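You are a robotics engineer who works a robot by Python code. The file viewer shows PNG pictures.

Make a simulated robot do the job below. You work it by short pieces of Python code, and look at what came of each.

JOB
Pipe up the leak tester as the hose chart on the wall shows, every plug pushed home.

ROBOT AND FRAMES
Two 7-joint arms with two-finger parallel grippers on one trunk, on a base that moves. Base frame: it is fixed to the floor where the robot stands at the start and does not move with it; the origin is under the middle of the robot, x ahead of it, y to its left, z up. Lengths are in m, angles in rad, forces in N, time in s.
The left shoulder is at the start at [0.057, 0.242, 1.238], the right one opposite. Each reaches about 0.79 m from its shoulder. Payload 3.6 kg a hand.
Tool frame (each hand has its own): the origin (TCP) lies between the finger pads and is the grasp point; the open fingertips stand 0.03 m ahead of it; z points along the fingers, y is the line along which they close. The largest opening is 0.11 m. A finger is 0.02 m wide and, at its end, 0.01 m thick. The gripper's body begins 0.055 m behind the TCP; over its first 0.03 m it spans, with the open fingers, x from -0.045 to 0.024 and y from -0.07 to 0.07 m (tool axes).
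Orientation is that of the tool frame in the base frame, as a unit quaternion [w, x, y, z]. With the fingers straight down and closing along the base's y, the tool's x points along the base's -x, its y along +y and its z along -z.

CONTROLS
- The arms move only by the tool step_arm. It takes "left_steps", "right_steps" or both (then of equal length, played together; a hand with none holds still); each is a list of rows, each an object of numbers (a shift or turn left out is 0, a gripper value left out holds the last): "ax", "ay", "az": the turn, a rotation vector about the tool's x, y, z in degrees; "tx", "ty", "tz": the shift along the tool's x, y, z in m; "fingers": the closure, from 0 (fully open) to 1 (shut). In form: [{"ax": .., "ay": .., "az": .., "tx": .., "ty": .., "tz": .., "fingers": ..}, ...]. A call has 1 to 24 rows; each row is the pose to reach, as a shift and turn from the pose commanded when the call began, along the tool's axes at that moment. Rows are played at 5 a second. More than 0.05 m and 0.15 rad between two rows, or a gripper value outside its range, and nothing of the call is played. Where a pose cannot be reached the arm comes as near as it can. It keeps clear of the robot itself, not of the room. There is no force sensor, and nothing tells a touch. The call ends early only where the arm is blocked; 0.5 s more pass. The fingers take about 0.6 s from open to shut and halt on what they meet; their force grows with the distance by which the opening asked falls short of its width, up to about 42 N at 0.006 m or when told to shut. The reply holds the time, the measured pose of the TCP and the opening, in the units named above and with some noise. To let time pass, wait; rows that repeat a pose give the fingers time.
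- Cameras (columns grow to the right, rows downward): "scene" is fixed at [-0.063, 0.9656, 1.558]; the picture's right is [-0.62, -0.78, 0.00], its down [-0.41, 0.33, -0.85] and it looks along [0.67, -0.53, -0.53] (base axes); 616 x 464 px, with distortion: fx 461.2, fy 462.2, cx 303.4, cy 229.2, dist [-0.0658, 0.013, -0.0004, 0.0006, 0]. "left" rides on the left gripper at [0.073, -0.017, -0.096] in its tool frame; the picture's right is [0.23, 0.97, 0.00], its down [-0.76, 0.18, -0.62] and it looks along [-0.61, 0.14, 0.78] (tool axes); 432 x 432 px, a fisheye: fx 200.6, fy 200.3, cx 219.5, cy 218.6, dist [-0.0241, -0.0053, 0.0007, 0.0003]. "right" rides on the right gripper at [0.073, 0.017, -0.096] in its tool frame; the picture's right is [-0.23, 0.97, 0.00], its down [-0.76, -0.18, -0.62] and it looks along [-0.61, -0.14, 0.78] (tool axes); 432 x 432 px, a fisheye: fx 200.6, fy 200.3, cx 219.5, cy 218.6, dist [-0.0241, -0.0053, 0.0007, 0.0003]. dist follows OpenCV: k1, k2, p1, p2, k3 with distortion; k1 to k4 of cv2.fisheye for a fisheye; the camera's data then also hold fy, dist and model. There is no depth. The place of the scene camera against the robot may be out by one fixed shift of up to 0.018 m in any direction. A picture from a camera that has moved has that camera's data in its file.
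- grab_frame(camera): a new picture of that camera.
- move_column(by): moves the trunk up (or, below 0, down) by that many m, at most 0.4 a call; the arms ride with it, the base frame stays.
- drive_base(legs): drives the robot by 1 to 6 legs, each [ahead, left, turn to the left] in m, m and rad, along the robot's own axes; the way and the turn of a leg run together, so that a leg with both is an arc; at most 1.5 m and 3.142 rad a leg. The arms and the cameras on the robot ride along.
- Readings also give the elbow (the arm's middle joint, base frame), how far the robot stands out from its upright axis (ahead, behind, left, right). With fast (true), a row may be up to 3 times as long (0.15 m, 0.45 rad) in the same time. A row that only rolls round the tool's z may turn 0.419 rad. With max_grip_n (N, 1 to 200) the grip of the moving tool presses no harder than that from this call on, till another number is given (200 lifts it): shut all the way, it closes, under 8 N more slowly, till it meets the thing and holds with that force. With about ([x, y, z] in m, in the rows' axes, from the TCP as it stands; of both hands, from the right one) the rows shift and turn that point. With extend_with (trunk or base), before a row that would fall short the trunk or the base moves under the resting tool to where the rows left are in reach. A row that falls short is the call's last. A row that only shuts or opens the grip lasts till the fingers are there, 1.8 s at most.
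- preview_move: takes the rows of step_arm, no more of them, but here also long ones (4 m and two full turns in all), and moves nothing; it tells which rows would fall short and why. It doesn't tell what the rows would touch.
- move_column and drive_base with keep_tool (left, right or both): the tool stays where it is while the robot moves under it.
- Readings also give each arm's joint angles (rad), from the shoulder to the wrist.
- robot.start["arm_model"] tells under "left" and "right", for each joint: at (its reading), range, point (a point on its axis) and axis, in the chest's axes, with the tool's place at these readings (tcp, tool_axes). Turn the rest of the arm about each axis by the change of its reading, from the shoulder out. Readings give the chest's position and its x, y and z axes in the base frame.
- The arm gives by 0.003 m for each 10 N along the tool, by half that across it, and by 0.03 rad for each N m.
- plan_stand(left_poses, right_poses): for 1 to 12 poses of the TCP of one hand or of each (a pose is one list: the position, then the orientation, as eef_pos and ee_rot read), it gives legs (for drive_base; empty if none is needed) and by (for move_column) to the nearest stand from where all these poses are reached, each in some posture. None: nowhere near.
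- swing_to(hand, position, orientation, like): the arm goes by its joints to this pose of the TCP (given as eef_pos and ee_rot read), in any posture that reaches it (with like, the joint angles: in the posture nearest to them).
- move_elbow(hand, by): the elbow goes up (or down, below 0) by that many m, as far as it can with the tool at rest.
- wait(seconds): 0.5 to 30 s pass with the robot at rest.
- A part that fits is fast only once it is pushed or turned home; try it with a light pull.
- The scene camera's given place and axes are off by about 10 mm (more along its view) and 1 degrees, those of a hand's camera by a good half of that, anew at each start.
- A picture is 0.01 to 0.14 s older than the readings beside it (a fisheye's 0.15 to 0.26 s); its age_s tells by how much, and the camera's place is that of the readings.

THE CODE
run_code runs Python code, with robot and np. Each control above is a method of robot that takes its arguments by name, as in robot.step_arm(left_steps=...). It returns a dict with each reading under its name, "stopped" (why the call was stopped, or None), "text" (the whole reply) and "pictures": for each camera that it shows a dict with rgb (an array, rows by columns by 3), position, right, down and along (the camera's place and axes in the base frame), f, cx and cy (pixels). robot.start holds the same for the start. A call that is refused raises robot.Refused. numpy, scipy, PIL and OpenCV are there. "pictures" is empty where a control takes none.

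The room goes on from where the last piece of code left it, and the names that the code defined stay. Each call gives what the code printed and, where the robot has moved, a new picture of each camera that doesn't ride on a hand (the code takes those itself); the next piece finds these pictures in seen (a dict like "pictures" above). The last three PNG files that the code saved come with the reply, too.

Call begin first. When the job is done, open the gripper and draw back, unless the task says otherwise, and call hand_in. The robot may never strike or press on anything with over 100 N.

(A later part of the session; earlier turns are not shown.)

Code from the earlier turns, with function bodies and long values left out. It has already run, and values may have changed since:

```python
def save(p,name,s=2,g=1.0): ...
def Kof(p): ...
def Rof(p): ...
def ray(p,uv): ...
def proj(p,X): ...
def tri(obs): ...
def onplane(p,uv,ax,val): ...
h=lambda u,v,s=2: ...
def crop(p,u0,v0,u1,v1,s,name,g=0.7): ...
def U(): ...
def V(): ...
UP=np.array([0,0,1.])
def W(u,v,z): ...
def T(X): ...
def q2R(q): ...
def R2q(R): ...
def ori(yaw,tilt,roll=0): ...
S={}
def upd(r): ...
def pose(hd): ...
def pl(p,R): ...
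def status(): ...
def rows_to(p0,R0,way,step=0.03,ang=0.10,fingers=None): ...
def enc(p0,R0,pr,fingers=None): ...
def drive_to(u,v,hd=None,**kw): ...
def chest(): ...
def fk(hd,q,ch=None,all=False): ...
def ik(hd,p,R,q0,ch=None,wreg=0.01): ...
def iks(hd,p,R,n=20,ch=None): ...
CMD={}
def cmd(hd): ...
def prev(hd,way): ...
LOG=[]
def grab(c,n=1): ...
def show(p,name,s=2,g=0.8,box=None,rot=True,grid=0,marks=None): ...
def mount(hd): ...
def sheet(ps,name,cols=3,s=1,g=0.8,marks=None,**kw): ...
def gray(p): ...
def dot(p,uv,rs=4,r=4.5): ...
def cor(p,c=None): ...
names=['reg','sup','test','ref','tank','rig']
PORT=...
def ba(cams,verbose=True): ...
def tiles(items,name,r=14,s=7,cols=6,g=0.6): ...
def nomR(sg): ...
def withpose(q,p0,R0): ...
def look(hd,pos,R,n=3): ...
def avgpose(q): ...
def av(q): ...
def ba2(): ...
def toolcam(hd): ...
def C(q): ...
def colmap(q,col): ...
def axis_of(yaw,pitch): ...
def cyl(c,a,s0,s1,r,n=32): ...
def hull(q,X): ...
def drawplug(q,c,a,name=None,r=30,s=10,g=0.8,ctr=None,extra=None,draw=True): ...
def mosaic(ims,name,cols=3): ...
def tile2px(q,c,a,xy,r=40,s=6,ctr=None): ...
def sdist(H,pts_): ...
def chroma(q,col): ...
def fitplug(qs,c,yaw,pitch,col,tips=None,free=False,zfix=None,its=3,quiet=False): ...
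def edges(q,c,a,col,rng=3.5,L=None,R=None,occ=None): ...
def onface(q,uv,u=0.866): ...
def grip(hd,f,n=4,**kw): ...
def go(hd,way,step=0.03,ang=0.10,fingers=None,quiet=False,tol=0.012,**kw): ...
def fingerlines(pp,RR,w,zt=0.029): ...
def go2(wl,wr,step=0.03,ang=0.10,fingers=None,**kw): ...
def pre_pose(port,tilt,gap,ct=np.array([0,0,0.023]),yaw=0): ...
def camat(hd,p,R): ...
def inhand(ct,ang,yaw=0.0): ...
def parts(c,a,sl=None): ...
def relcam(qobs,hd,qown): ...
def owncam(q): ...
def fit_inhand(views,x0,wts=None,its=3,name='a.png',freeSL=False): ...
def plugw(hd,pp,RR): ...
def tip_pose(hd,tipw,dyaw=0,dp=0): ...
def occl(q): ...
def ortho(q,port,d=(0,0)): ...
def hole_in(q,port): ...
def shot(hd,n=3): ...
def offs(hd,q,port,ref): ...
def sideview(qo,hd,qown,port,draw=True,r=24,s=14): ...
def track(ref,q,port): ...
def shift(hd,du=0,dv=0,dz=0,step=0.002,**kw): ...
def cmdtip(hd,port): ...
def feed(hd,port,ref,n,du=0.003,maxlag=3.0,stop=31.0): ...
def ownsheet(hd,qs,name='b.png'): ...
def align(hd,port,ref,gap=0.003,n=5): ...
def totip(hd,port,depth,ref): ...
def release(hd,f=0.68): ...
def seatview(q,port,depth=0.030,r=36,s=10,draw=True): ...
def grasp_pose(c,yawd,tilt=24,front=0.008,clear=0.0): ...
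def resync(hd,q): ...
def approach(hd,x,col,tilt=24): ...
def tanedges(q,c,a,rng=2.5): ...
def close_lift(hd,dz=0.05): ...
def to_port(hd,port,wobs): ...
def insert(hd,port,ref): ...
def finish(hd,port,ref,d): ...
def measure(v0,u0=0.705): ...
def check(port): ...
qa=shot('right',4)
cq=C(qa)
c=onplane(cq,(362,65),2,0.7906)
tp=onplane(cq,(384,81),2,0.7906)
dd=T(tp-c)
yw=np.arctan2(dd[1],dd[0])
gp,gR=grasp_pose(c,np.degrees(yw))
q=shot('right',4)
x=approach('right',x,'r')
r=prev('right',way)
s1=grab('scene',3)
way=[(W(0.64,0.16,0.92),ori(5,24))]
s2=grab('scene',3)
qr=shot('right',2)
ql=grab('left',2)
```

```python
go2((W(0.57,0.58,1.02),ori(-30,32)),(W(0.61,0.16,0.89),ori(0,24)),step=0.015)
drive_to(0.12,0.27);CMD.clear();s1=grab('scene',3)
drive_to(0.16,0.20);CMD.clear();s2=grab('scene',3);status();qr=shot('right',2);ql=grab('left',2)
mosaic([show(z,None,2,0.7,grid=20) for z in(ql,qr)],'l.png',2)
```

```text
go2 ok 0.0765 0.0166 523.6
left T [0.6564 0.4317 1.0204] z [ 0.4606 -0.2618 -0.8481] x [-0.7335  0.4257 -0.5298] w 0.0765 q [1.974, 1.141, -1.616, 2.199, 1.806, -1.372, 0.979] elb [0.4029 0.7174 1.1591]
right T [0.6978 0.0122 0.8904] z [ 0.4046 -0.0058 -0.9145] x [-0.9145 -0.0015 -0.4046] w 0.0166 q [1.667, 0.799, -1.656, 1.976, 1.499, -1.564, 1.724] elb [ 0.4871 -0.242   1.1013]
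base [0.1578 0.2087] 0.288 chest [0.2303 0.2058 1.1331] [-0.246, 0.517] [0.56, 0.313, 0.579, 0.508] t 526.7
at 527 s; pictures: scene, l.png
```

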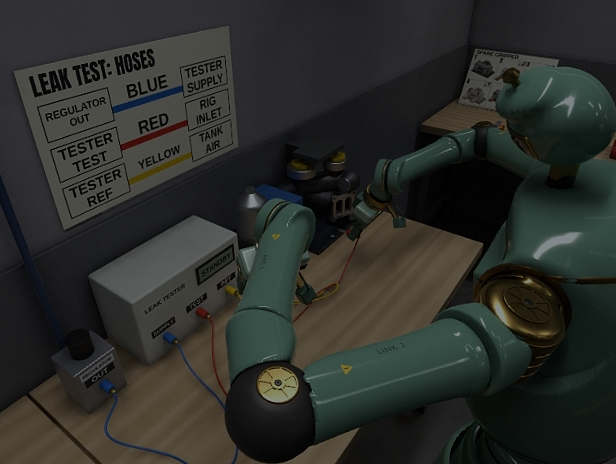

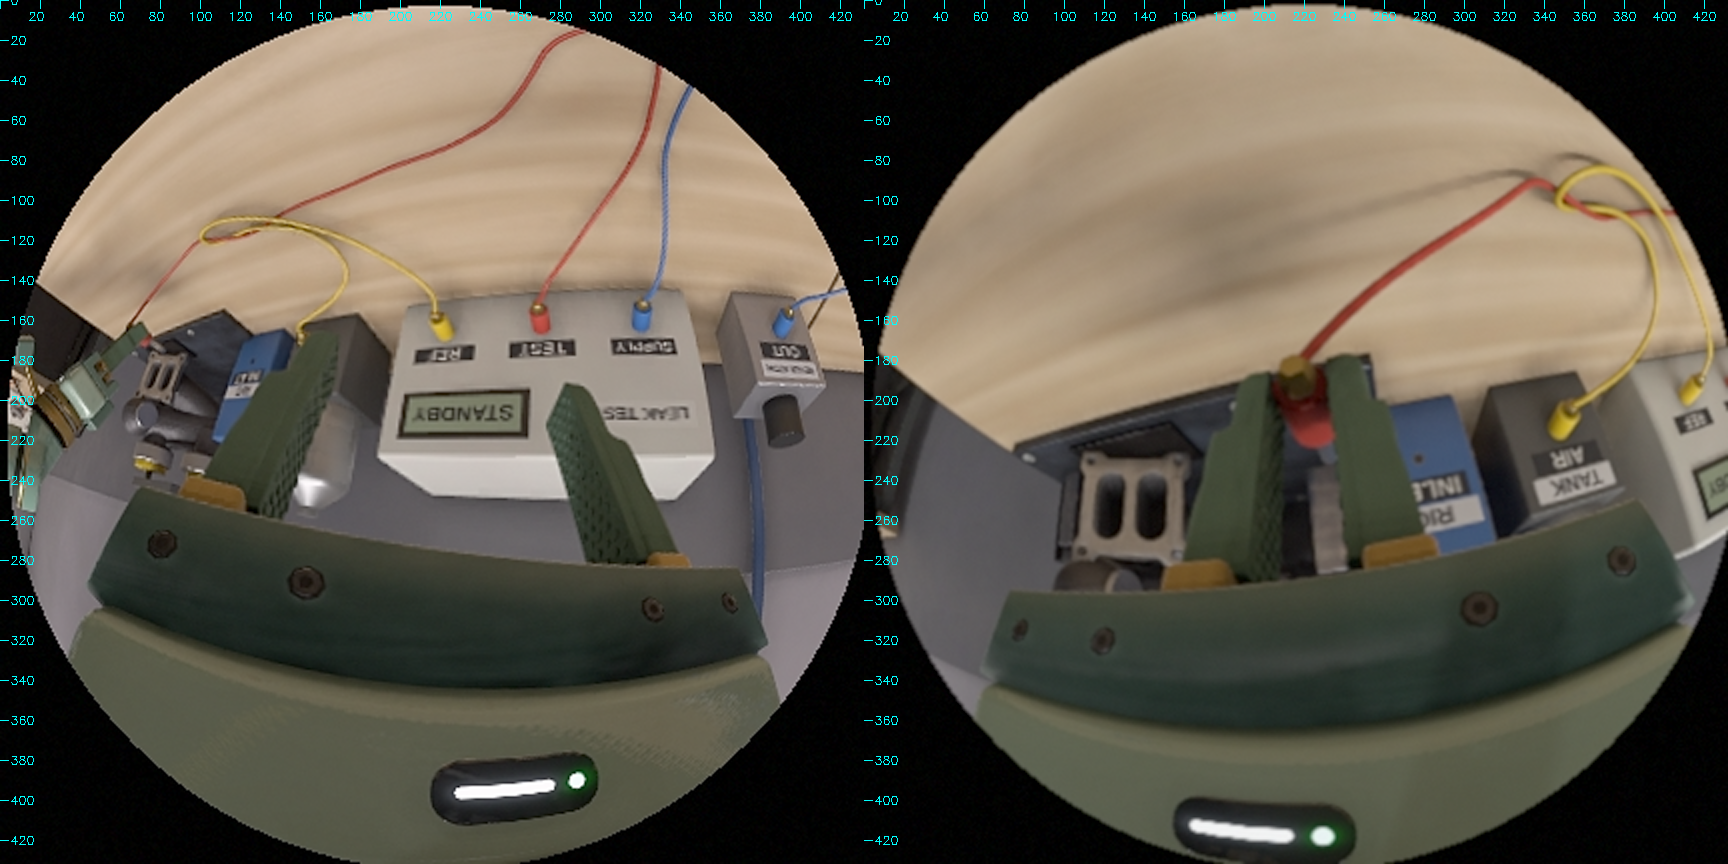

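```python
go('right',(W(0.675,-0.05,0.88),ori(0,24)),step=0.01);ql0=shot('left',2)
go('right',(W(0.68,0.03,0.86),ori(5,12)),step=0.012);qo=shot('right',4)
xR=measure(0.06,0.69)
show(ql0,'l.png',2,0.7)
```

```text
right at [ 0.6751 -0.0495  0.8814] err mm [0.1 0.5 1.4] deg [ 0.05 -0.29  0.05] w 0.0166 q [1.62, 1.014, -1.642, 2.075, 1.436, -1.477, 1.592]
right at [0.6804 0.0302 0.8591] err mm [ 0.4  0.2 -0.9] deg [ 0.13 -0.51 -0.22] w 0.0166 q [1.635, 0.726, -1.663, 1.873, 1.688, -1.58, 1.581]
every row is in reach
every row is in reach
right at [0.6904 0.0593 0.8669] err mm [ 0.4 -0.7  1.9] deg [ 0.39 -0.32 -0.09] w 0.0166 q [1.522, 0.787, -1.557, 1.939, 1.463, -1.307, 0.984]
left at [0.7204 0.1853 0.9253] err mm [0.4 0.3 3.3] deg [-0.08  0.21  0.13] w 0.0939 q [1.592, 0.449, -1.625, 1.874, 0.944, -1.094, 1.351]
c [-0.0058  0.0006  0.0276] ang 22.05 yaw 0.29 SL 0.03 tip [-0.0456  0.0008  0.0437] n [(21, 7), (20, 2), (17, 16)] res 0.25
0.0166
at 538 s; pictures: scene, c.png, l.png
```

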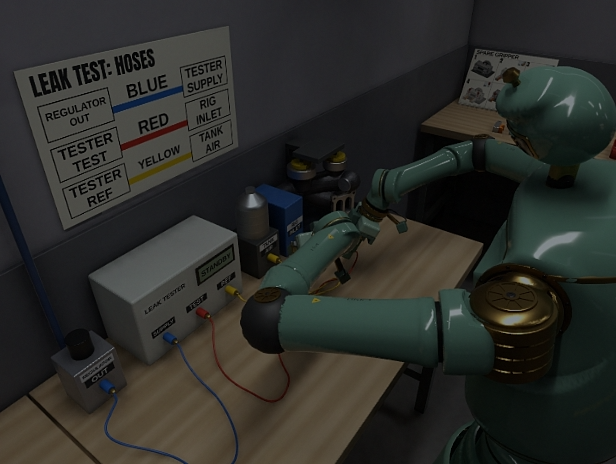

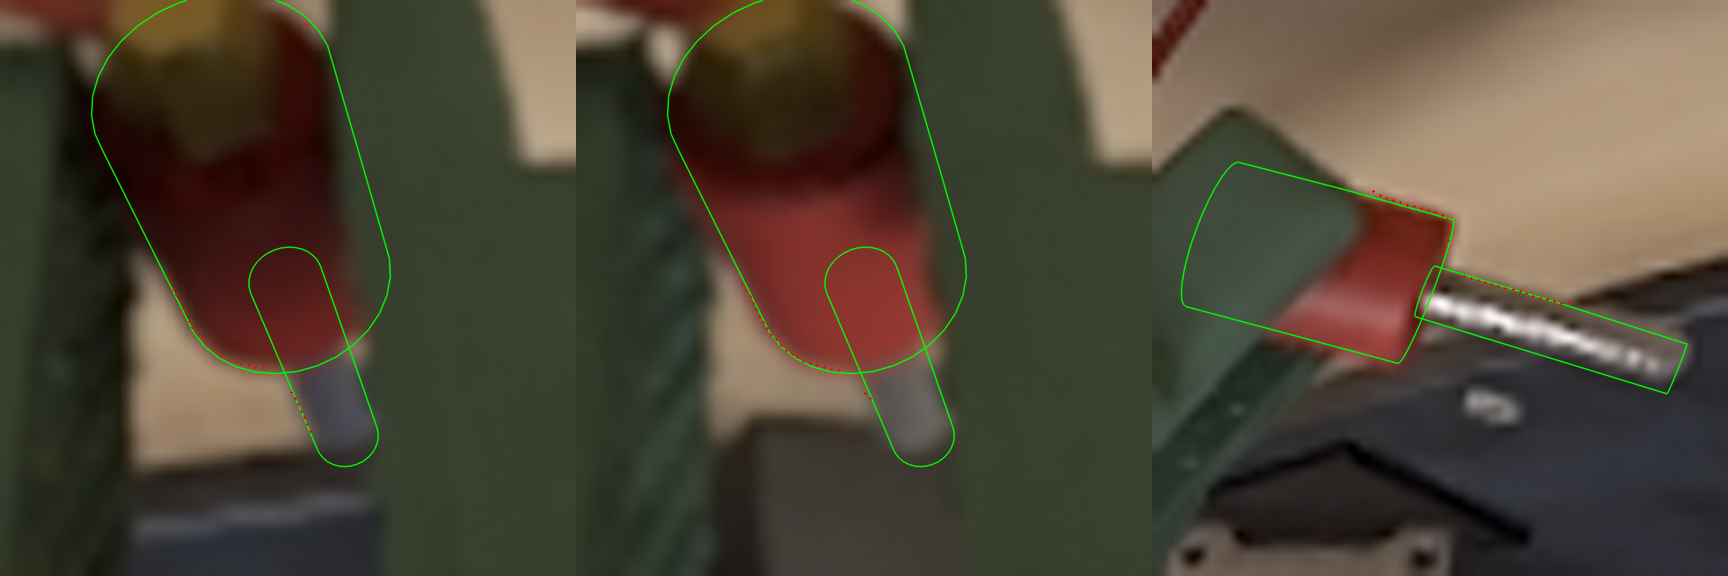

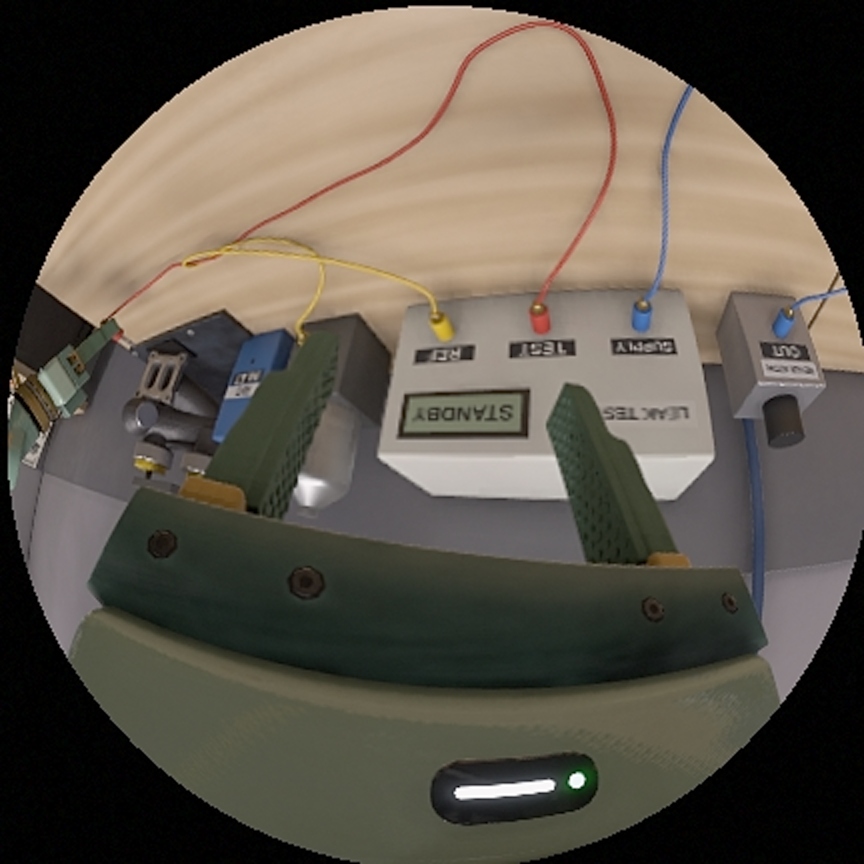

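```python
go('left',(W(0.68,0.23,0.95),ori(-38,48)),step=0.02)
go('right',(W(0.65,0.05,0.845),ori(10,10)),step=0.012);qo=shot('right',4)
xR=measure(0.05,0.64)
mosaic([show(z,None,2,0.7,grid=20) for z in(LOG[-2],LOG[-1])],'l.png',2)
```

```text
left at [0.6809 0.2305 0.9525] err mm [0.9 0.5 2.5] deg [ 0.04 -0.21  0.06] w 0.0939 q [1.651, 0.614, -1.609, 2.115, 1.045, -1.204, 1.4]
right at [0.6502 0.0494 0.8464] err mm [ 0.2 -0.6  1.4] deg [ 0.08 -0.26  0.15] w 0.0166 q [1.607, 0.7, -1.691, 1.936, 1.677, -1.58, 1.58]
every row is in reach
every row is in reach
right at [0.6407 0.0499 0.8665] err mm [ 0.7 -0.1  1.5] deg [ 0.1  -0.25  0.08] w 0.0166 q [1.517, 0.888, -1.597, 2.142, 1.396, -1.332, 1.11]
left at [0.6689 0.1743 0.9254] err mm [-1.1 -0.7  3.4] deg [ 0.06 -0.09  0.14] w 0.0939 q [1.571, 0.438, -1.635, 2.042, 0.902, -1.269, 1.538]
c [-0.0054  0.0007  0.0266] ang 25.19 yaw -0.31 SL 0.03 tip [-0.0443  0.0004  0.0449] n [(19, 15), (21, 15), (32, 72)] res 0.28
0.0166
at 545 s; pictures: scene, c.png, l.png
```

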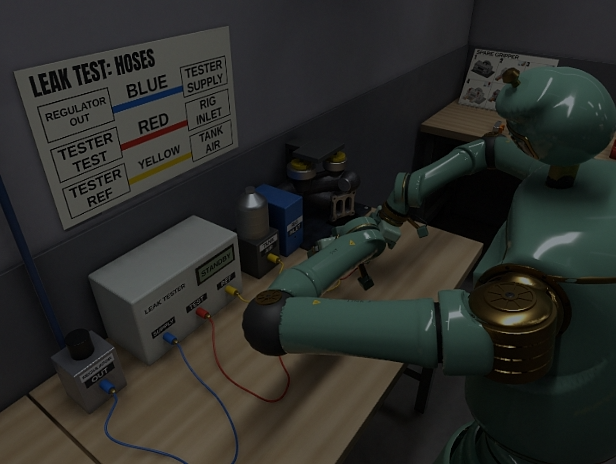

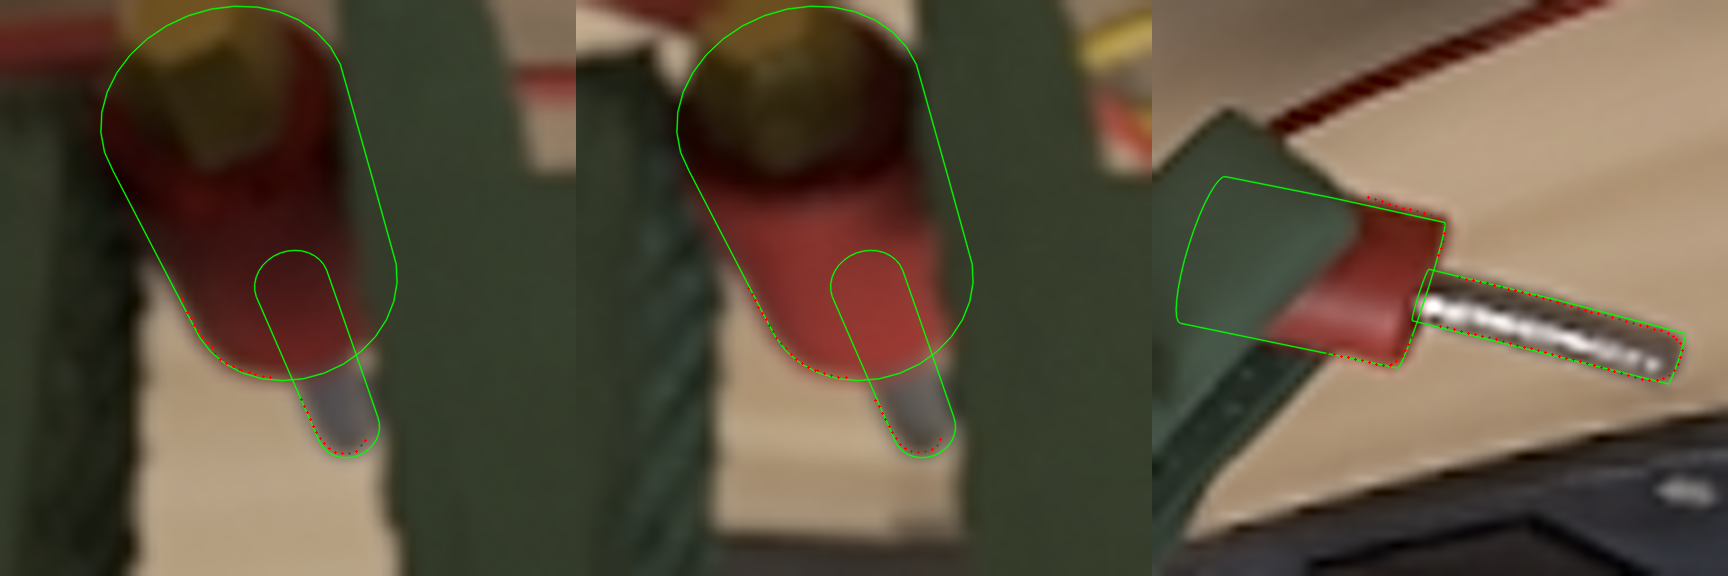

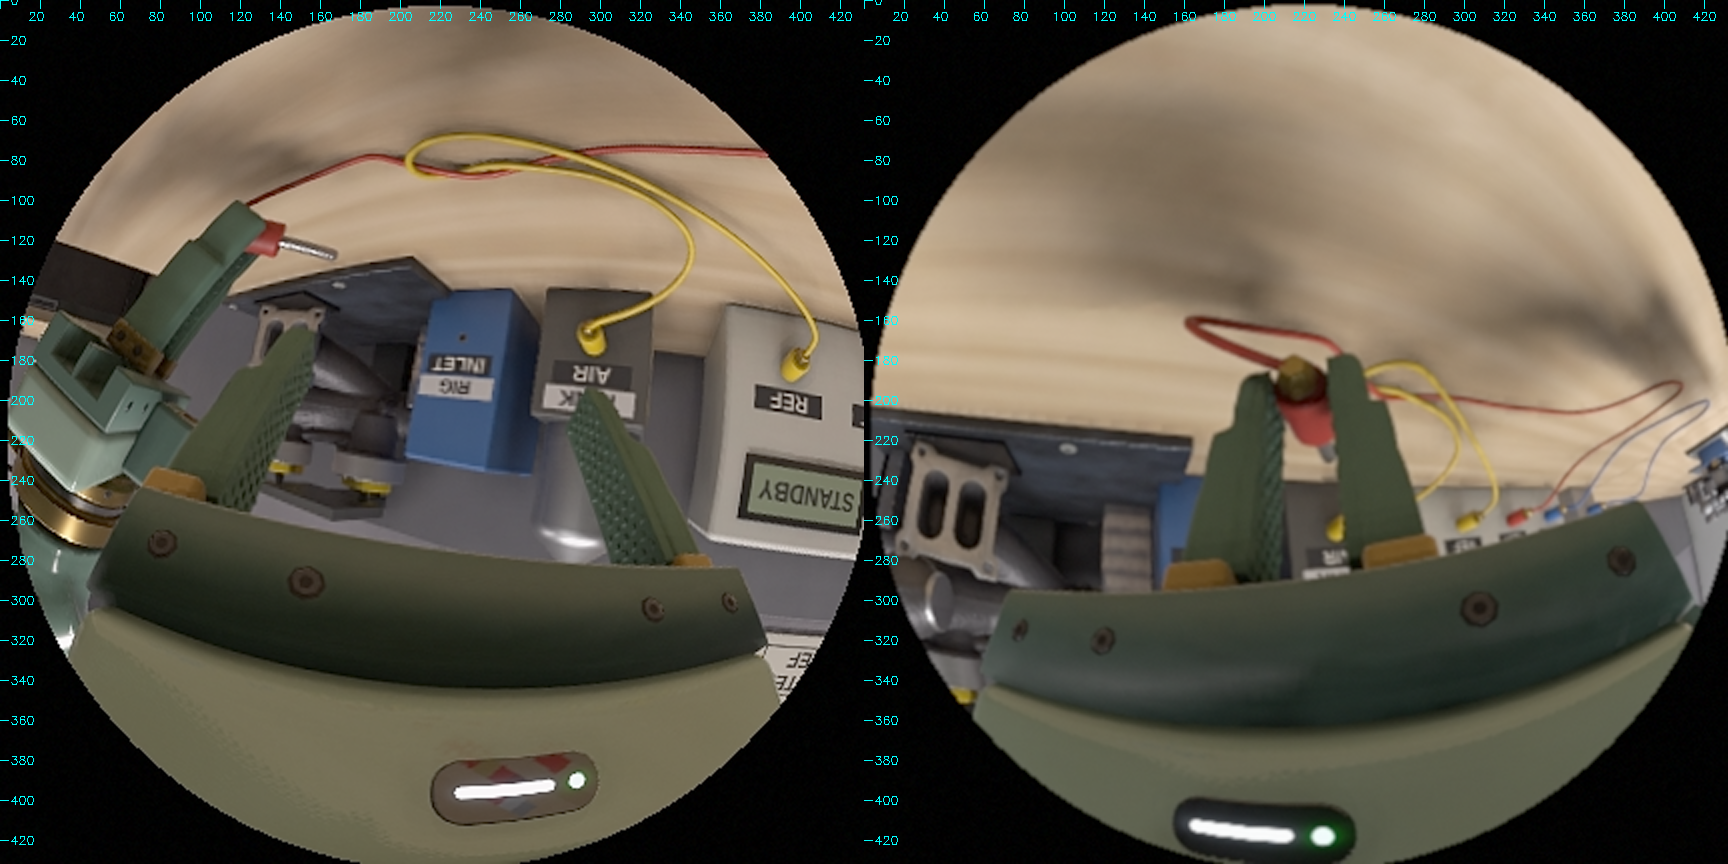

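```python
go('left',(W(0.70,0.22,0.93),ori(-42,48)),step=0.02)
go('right',(W(0.72,0.05,0.865),ori(5,25)),step=0.012,ang=0.06)
ref=to_port('right','rig',(PORT['rig']+W(-0.093,0.14,0.075),ori(-46,45)))
```

```text
left at [0.7003 0.22   0.9308] err mm [0.3 0.  0.8] deg [-0.14 -0.08  0.24] w 0.0939 q [1.627, 0.586, -1.639, 1.998, 1.019, -1.044, 1.239]
right at [0.7211 0.0515 0.8655] err mm [1.1 1.5 0.5] deg [-0.09 -0.28 -0.07] w 0.0166 q [1.56, 0.677, -1.592, 1.85, 1.405, -1.52, 1.618]
every row is in reach
every row is in reach
right at [0.7956 0.0715 0.8513] err mm [ 1.9 -0.5 -0.3] deg [ 0.09 -0.17 -0.11] w 0.0166 q [1.555, 0.473, -1.574, 1.463, 1.414, -1.442, 1.501]
[-0.      0.0007  0.0001] 0.6651569506726458
  tip-hole mm [-3.65 -1.03  1.82] axis deg [-0.06  0.11] | hole-map [ 0.    0.42 -0.79] n 1180 e 0.18
cmd [-4.55  0.83 -1.46]  tip-hole mm [-2.92 -0.54  0.22] axis deg [-0.07  0.19] | hole-map [-0.    0.42 -0.87] n 1245 e 0.3
cmd [-4.61  1.26 -1.63]  tip-hole mm [-2.96 -0.46  0.29] axis deg [-0.07  0.19] | hole-map [-0.    0.36 -0.93] n 1252 e 0.3
cmd [-4.63  1.63 -1.86]  tip-hole mm [-3.09  0.39 -0.49] axis deg [-0.04  0.17] | hole-map [-0.    1.18 -0.17] n 1485 e 0.23
cmd [-4.57  1.32 -1.47]  tip-hole mm [-3.22 -0.22 -0.29] axis deg [-0.09  0.15] | hole-map [-0.    0.93  0.14] n 1371 e 0.21
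at 558 s; pictures: scene, a.png, b.png
```

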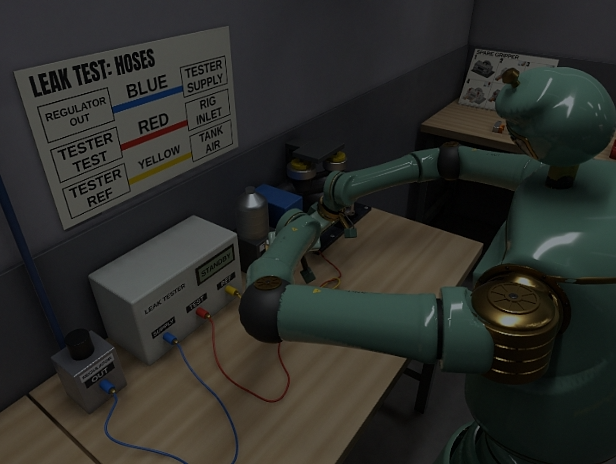

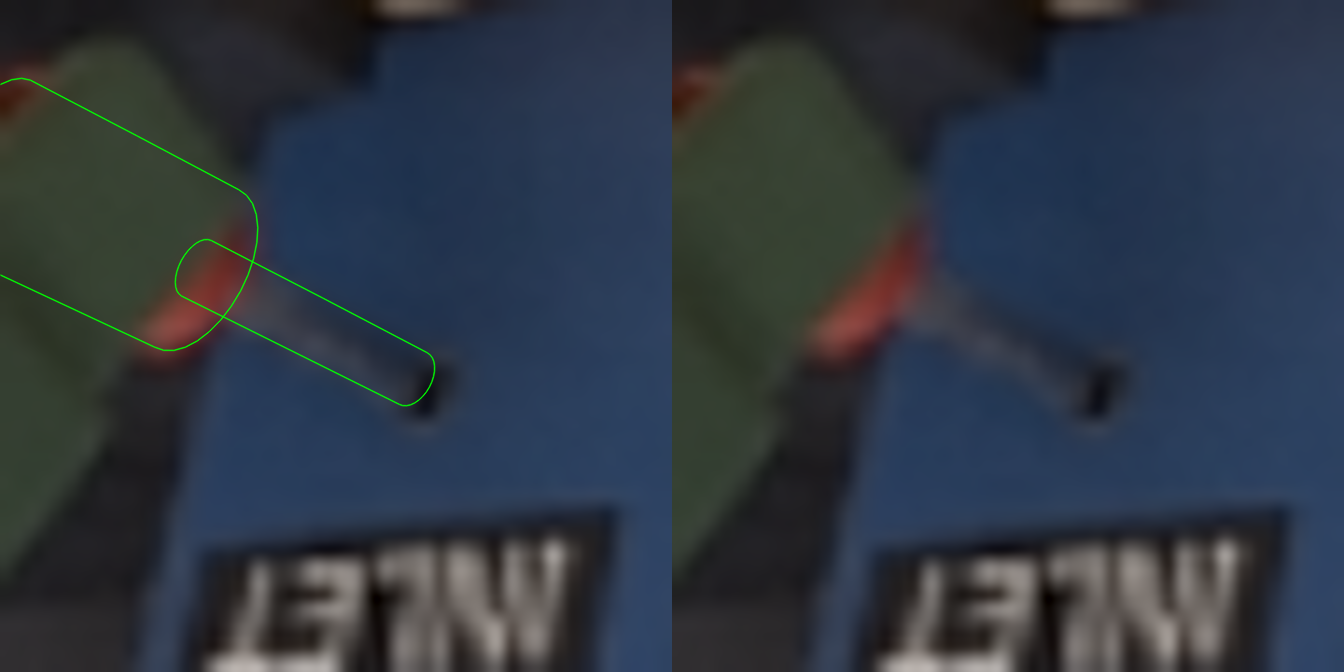

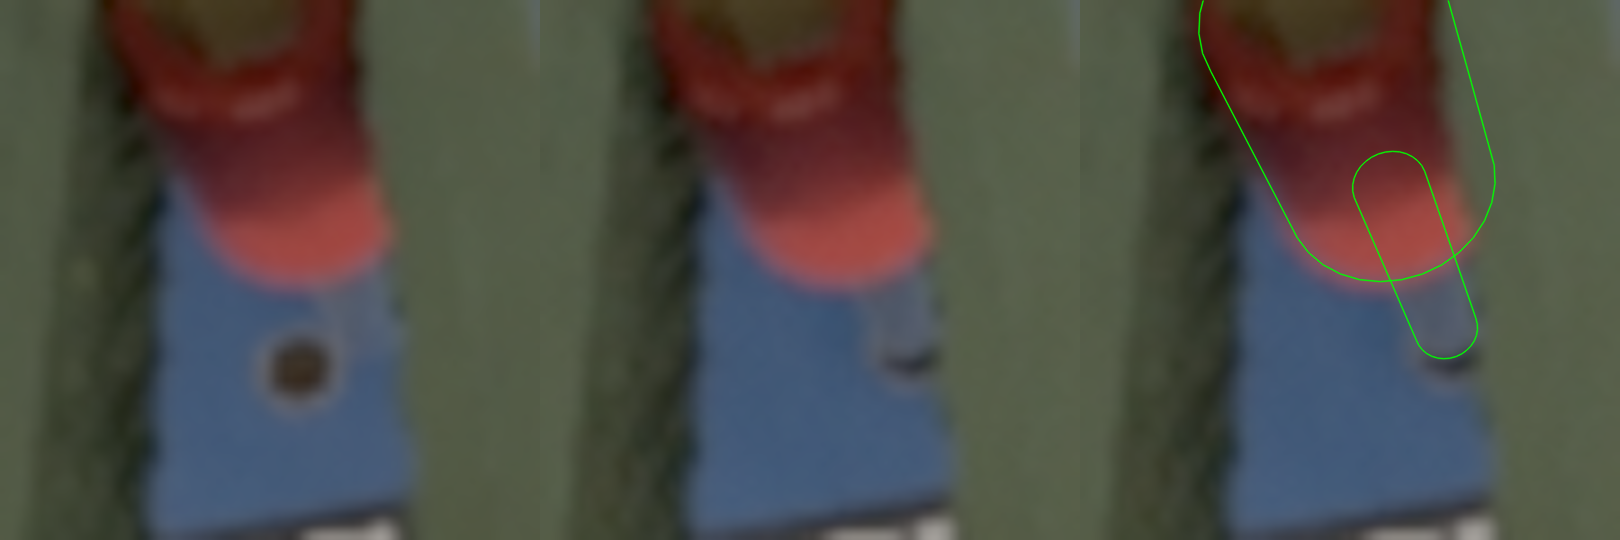

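```python
CMD['right']=(CMD['right'][0]+0.0014*U(),CMD['right'][1])
d=insert('right','rig',ref);print(d,S['right_joint angles'])
```

```text
cmd [-0.17  1.32 -1.47] w 0.0166  tip-hole mm [-0.38 -0.    0.13] axis deg [-0.1   0.18] | hole-map [-0.    0.51  0.5 ] n 1382 e 0.23
cmd [ 2.83  1.32 -1.47] w 0.0166  tip-hole mm [2.8  0.11 0.22] axis deg [-0.05  0.15] | hole-map [-0.    1.53 -0.63] n 1576 e 0.23
cmd [ 5.83  1.32 -1.47] w 0.0166  tip-hole mm [5.68 0.01 0.23] axis deg [-0.09  0.1 ] | hole-map [-0.    0.18 -0.28] n 1406 e 0.21
cmd [ 8.83  1.32 -1.47] w 0.0166  tip-hole mm [ 8.81 -0.09 -0.09] axis deg [-0.06  0.05] | hole-map [-0.    1.29  0.14] n 1559 e 0.25
cmd [11.83  1.32 -1.47] w 0.0166  tip-hole mm [10.53  0.04 -0.06] axis deg [-0.1  -0.15] | hole-map [-0.    0.26  0.03] n 1444 e 0.23
cmd [14.83  1.32 -1.47] w 0.0166  tip-hole mm [13.3   0.1   0.17] axis deg [ 0.04 -0.09] | hole-map [-0.    0.42  0.86] n 1453 e 0.22
cmd [17.83  1.32 -1.47] w 0.0166  tip-hole mm [16.21  0.06 -0.06] axis deg [-0.08 -0.25] | hole-map [-0.    0.87  0.21] n 1539 e 0.19
right w 0.0163 None
cmd [20.33  1.32 -1.47] w 0.0163  tip-hole mm [17.25  0.04  0.01] axis deg [-0.12 -0.28] | hole-map [-0.    0.42 -0.22] n 1470 e 0.23
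cmd [22.83  1.32 -1.47] w 0.0163  tip-hole mm [18.54  0.08  0.05] axis deg [-0.12 -0.27] | hole-map [-0.    0.95  0.23] n 1534 e 0.2
cmd [25.33  1.32 -1.47] w 0.0163  tip-hole mm [21.88  0.16  0.11] axis deg [-0.04 -0.27] | hole-map [-0.    0.77 -0.82] n 1430 e 0.22
cmd [27.83  1.32 -1.47] w 0.0163  tip-hole mm [25.13  0.12 -0.01] axis deg [-0.04 -0.27] | hole-map [0.   1.24 0.3 ] n 1306 e 0.18
cmd [30.33  1.32 -1.47] w 0.0163  tip-hole mm [26.94  0.12  0.15] axis deg [-0.12 -0.3 ] | hole-map [-0.    0.26  0.03] n 1199 e 0.2
cmd [32.83  1.32 -1.47] w 0.0163  tip-hole mm [28.5   0.19  0.32] axis deg [-0.07 -0.3 ] | hole-map [-0.    1.31 -0.29] n 1142 e 0.21
cmd [35.33  1.32 -1.47] w 0.0163  tip-hole mm [28.34  0.27  0.27] axis deg [-0.12 -0.74] | hole-map [-0.    0.69 -0.  ] n 1123 e 0.2
cmd [37.83  1.32 -1.47] w 0.0163  tip-hole mm [28.33  0.3   0.3 ] axis deg [-0.12 -0.78] | hole-map [0.   0.64 0.01] n 1127 e 0.19
0.028329735046843798 [1.548, 0.377, -1.529, 1.194, 1.457, -1.389, 1.297]
at 576 s; pictures: scene, b.png
```

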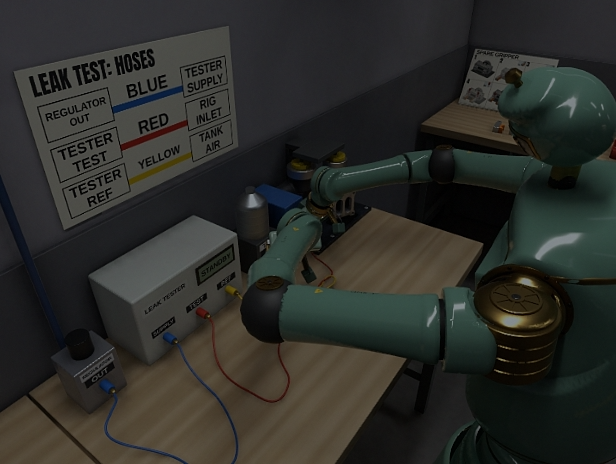

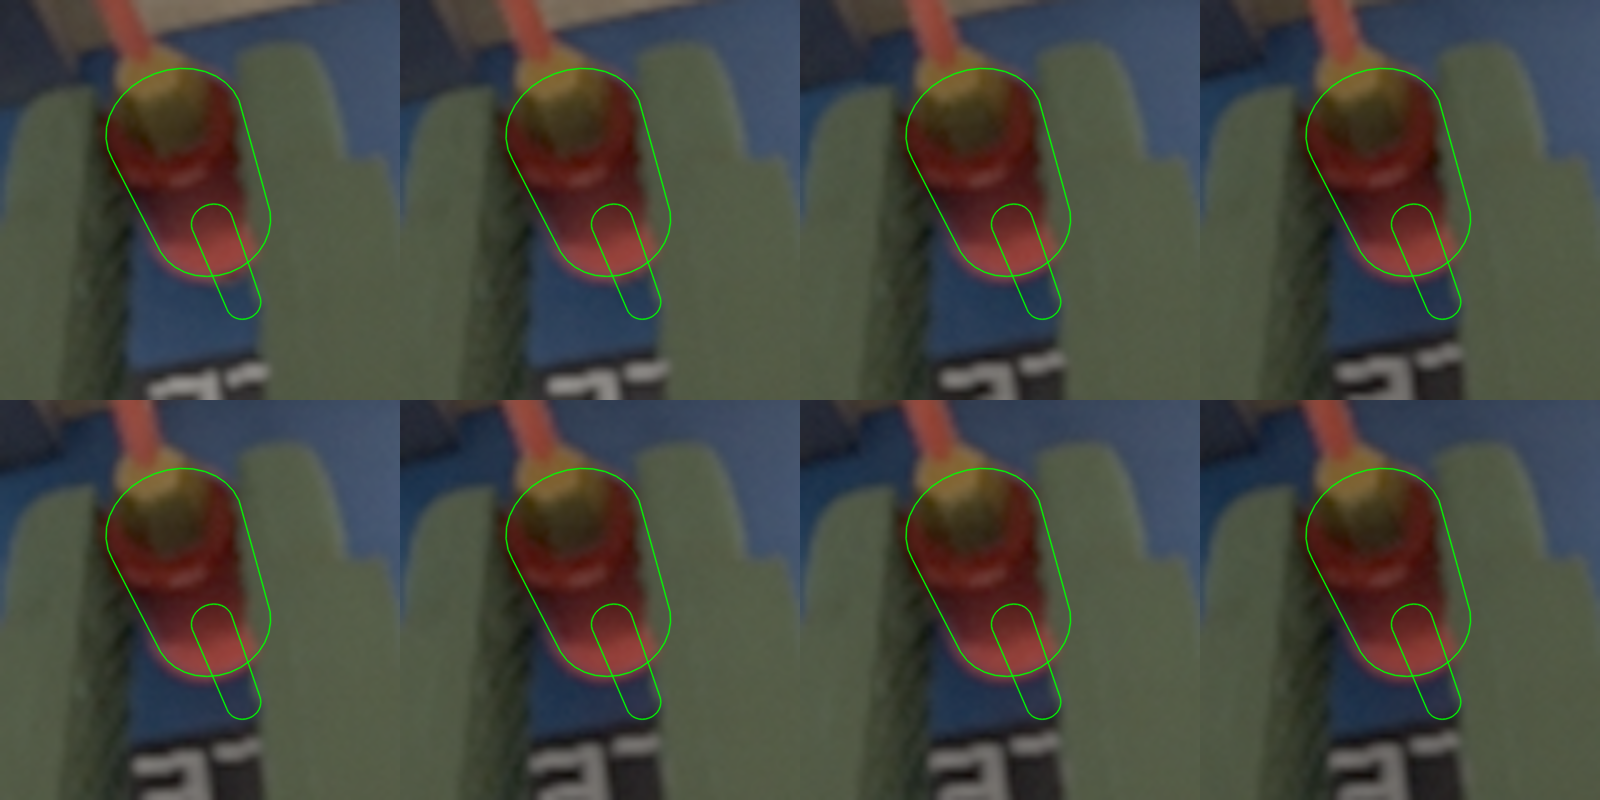

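```python
finish('right','rig',ref,d)
go('right',(W(0.66,-0.06,0.98),ori(15,30)),step=0.02)
old={k:None for k in names}
CH={}
for k in('rig','tank','ref'):
    if k!='rig':
        p_,R_=cmd('left');go('left',[(p_+0.02*UP-0.015*U(),R_),(PORT[k]+W(-0.096,0.062,0.085),R_)],step=0.02,quiet=True)
    CH[k]=check(k)
mosaic([seatview(CH[k],k,r=30,s=9) for k in CH]+[seatview(CH[k],k,r=30,s=9,draw=False) for k in CH],'a.png',3)
```

```text
cmd [29.13  1.32 -1.47]  tip-hole mm [28.47  0.24  0.41] axis deg [-0.13  0.02] | hole-map [-0.    0.55 -0.2 ] n 1156 e 0.23
cmd [26.33  1.32 -1.47]  tip-hole mm [28.18  0.3   0.62] axis deg [-0.06  0.43] | hole-map [-0.    0.14 -0.4 ] n 1181 e 0.21
cmd [28.63  1.32 -1.47]  tip-hole mm [28.18  0.29  0.57] axis deg [-0.09  0.32] | hole-map [-0.    0.16 -0.39] n 1172 e 0.21
right w 0.0356 None
right at [ 0.6611 -0.0601  0.9807] err mm [ 1.1 -0.1  0.7] deg [ 0.06 -0.12 -0.05] w 0.0356 q [1.705, 1.182, -1.438, 2.211, 1.658, -1.506, 1.248]
every row is in reach
left at [0.7836 0.1253 0.8974] err mm [-1.3  0.5  2.6] deg [ 0.21  0.15 -0.2 ] w 0.0768 q [1.644, 0.108, -1.62, 1.107, 1.85, -1.0, 0.098]
every row is in reach
left at [0.7853 0.2397 0.8972] err mm [0.1 0.5 2.2] deg [ 0.03  0.16 -0.11] w 0.0768 q [1.644, 0.429, -1.616, 1.346, 1.906, -1.002, -0.009]
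every row is in reach
left at [0.7854 0.3999 0.897 ] err mm [0.4 0.3 1.9] deg [ 0.11  0.24 -0.13] w 0.0768 q [1.611, 0.78, -1.55, 1.405, 2.122, -1.103, -0.339]
at 595 s; pictures: scene, a.png
```

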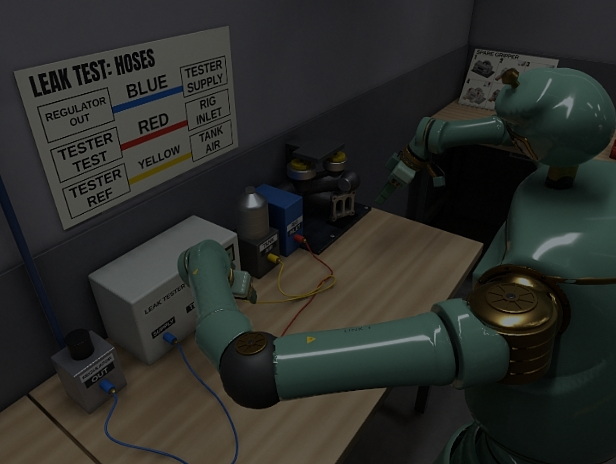

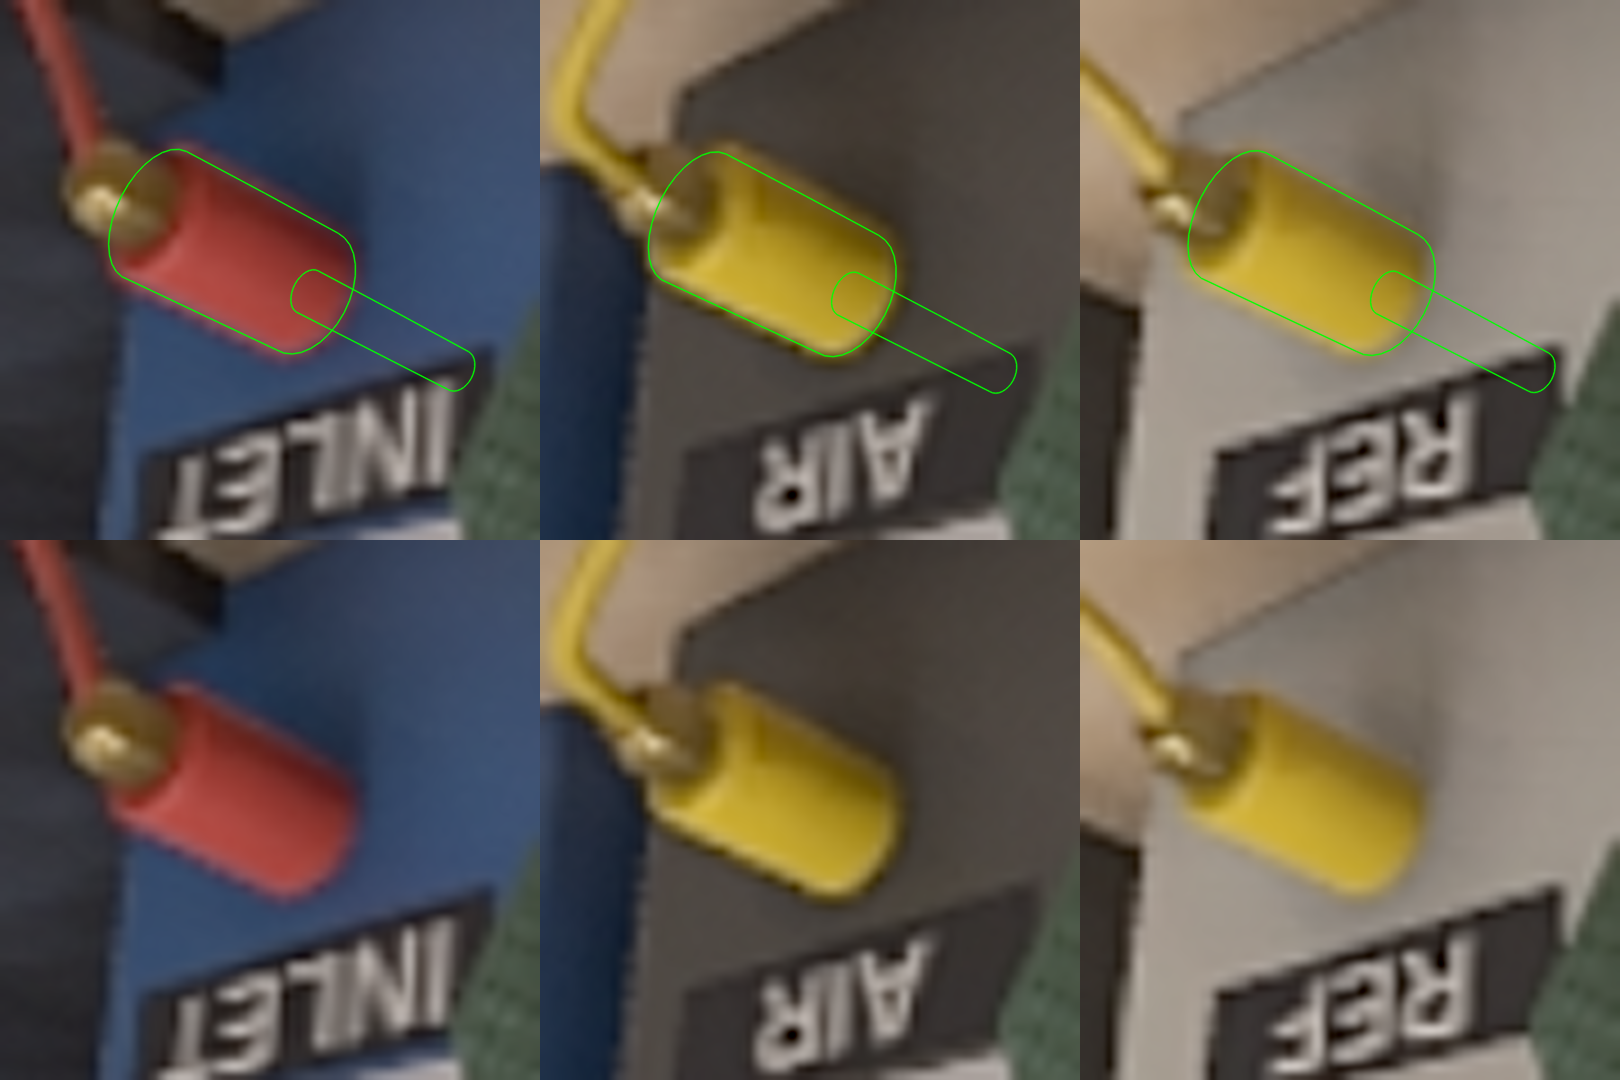

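```python
go('left',[(W(0.73,0.44,0.97),ori(-45,30)),(W(0.66,0.44,1.06),ori(-10,25))],step=0.025,fingers=0.0)
go('right',(W(0.64,0.06,1.08),ori(10,25)),step=0.025,fingers=0.0)
ql=shot('left',3);qr=grab('right',3)
drive_to(-0.10,0.15);CMD.clear();upd(robot.wait(seconds=3));status()
s=grab('scene',6);show(s,'s.png',2.2,0.6)
mosaic([show(z,None,2,0.7)[::-1,::-1].copy() for z in(ql,qr)],'l.png',2)
```

```text
left at [0.6596 0.4409 1.0614] err mm [-0.4  0.9  1.4] deg [-0.09  0.04  0.11] w 0.1095 q [2.25, 1.016, -1.775, 2.121, 2.019, -1.618, 1.431]
right at [0.6387 0.0599 1.0801] err mm [-1.3 -0.1  0.1] deg [ 0.12 -0.05  0.  ] w 0.1101 q [2.11, 0.754, -1.518, 2.122, 2.103, -1.843, 1.787]
left T [0.4028 0.3814 1.0611] z [ 0.4157 -0.074  -0.9065] x [-0.8931  0.1549 -0.4223] w 0.1095 q [2.253, 1.014, -1.773, 2.117, 2.026, -1.621, 1.428] elb [0.1631 0.6344 1.2099]
right T [0.3819 0.0004 1.0816] z [ 0.4187  0.0732 -0.9052] x [-0.8915 -0.1569 -0.4251] w 0.1101 q [2.112, 0.756, -1.518, 2.124, 2.105, -1.845, 1.789] elb [ 0.2238 -0.2897  1.212 ]
base [-0.0999  0.1474] 0.285 chest [-0.0265  0.1456  1.1327] [-0.245, 0.518] [0.532, 0.311, 0.559, 0.497] t 605.1
at 605 s; pictures: scene, s.png, l.png
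```

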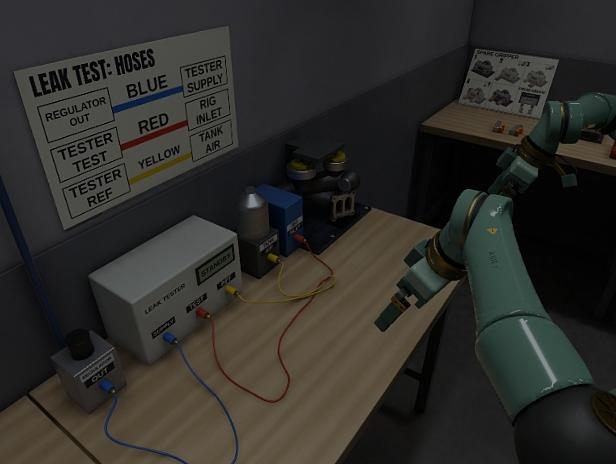

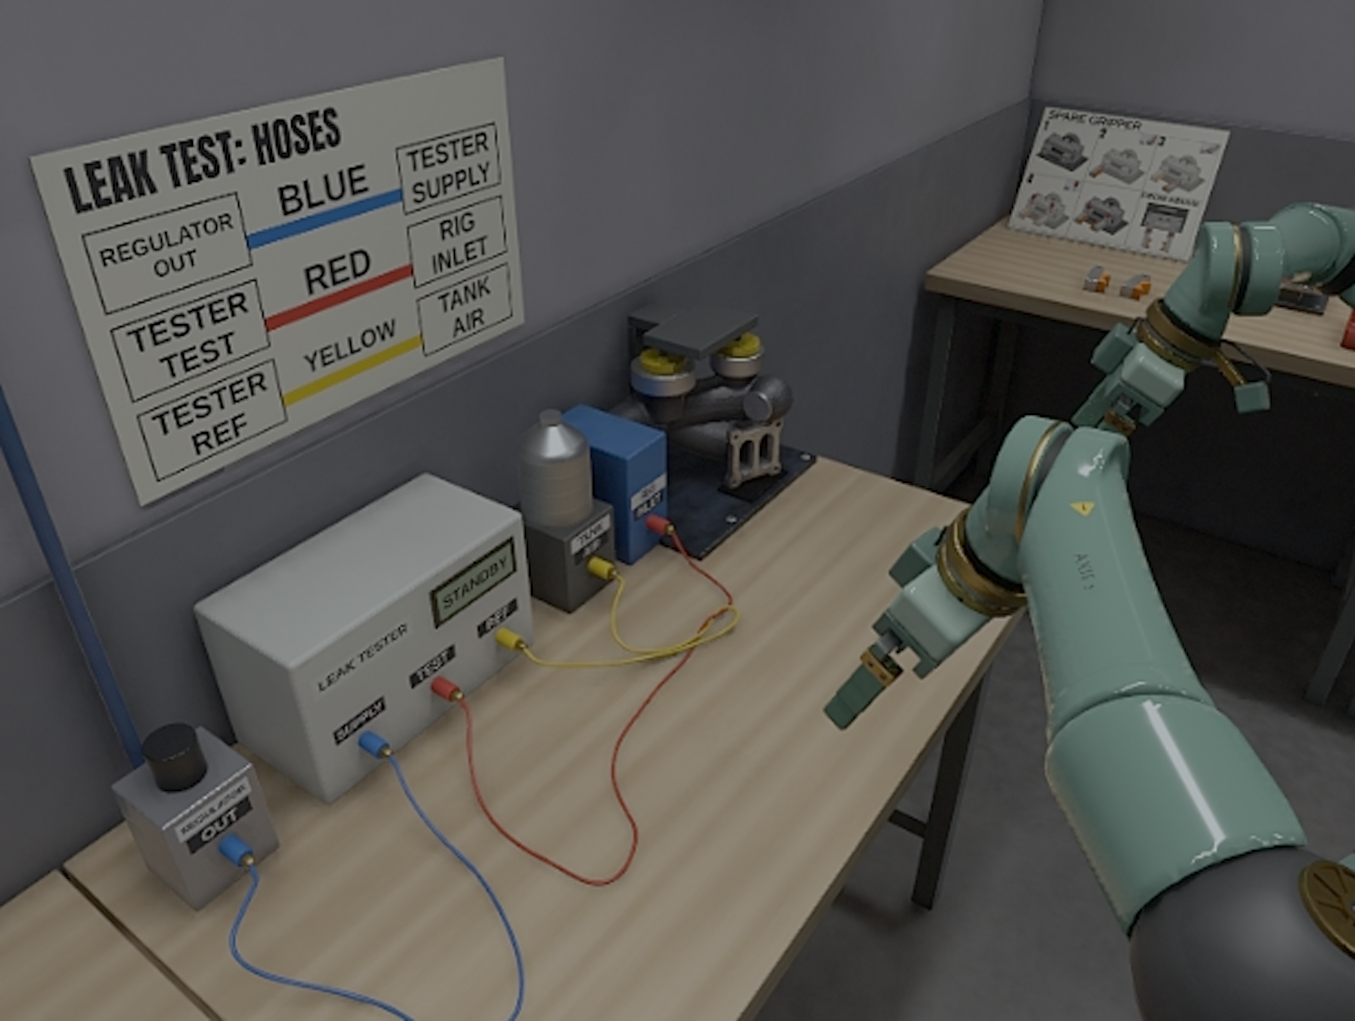

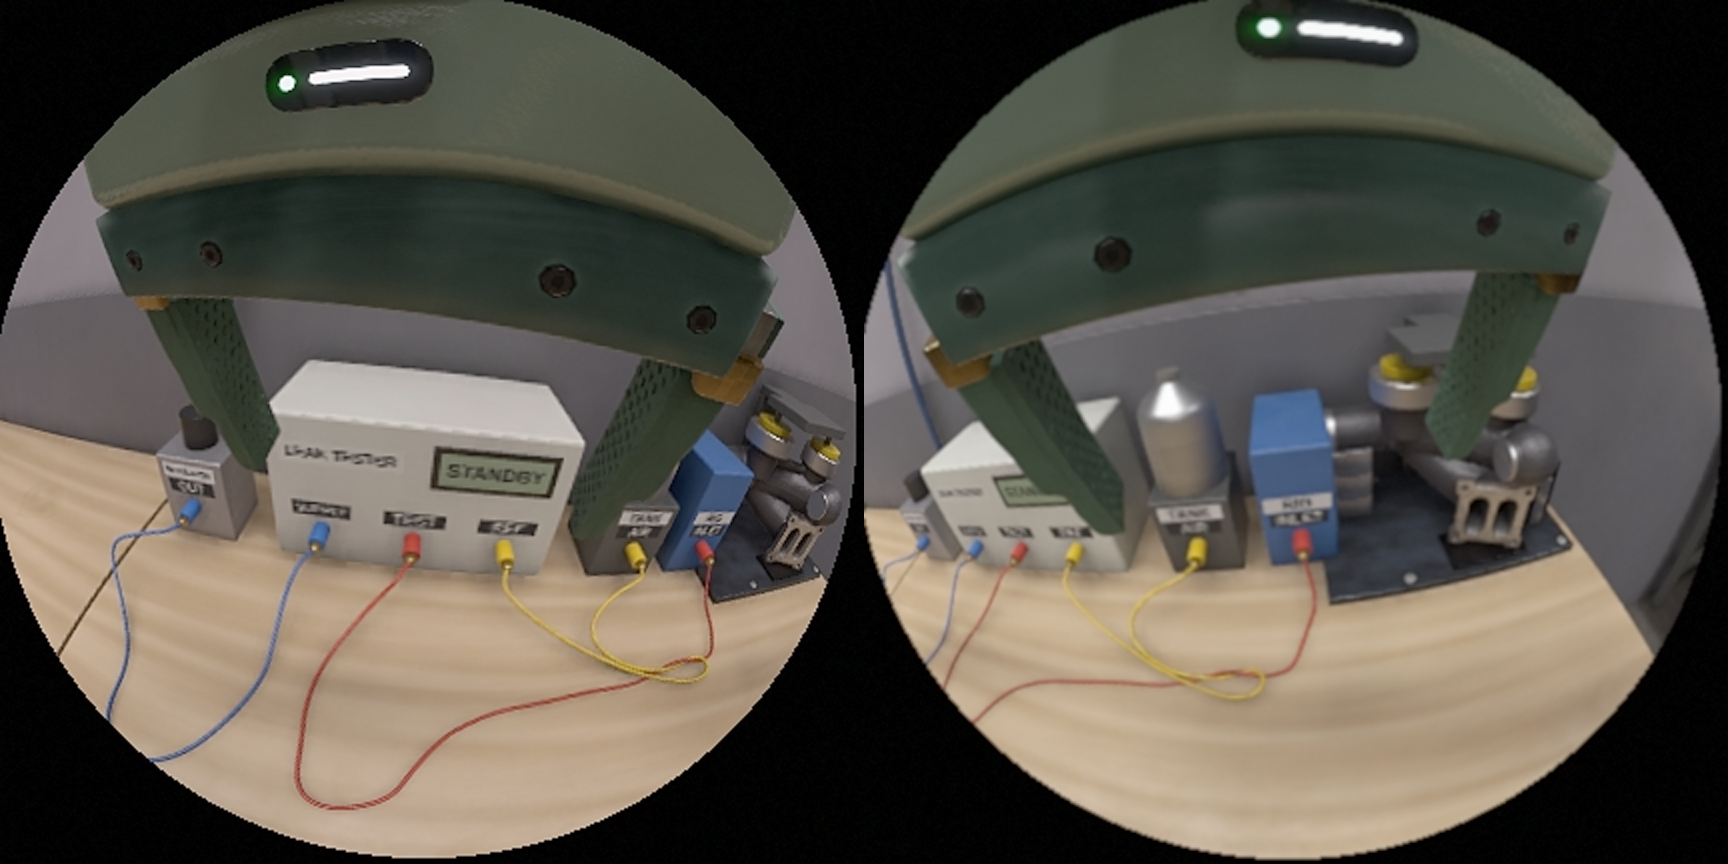

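Request:
hand_in()

```text
Handed in.
```

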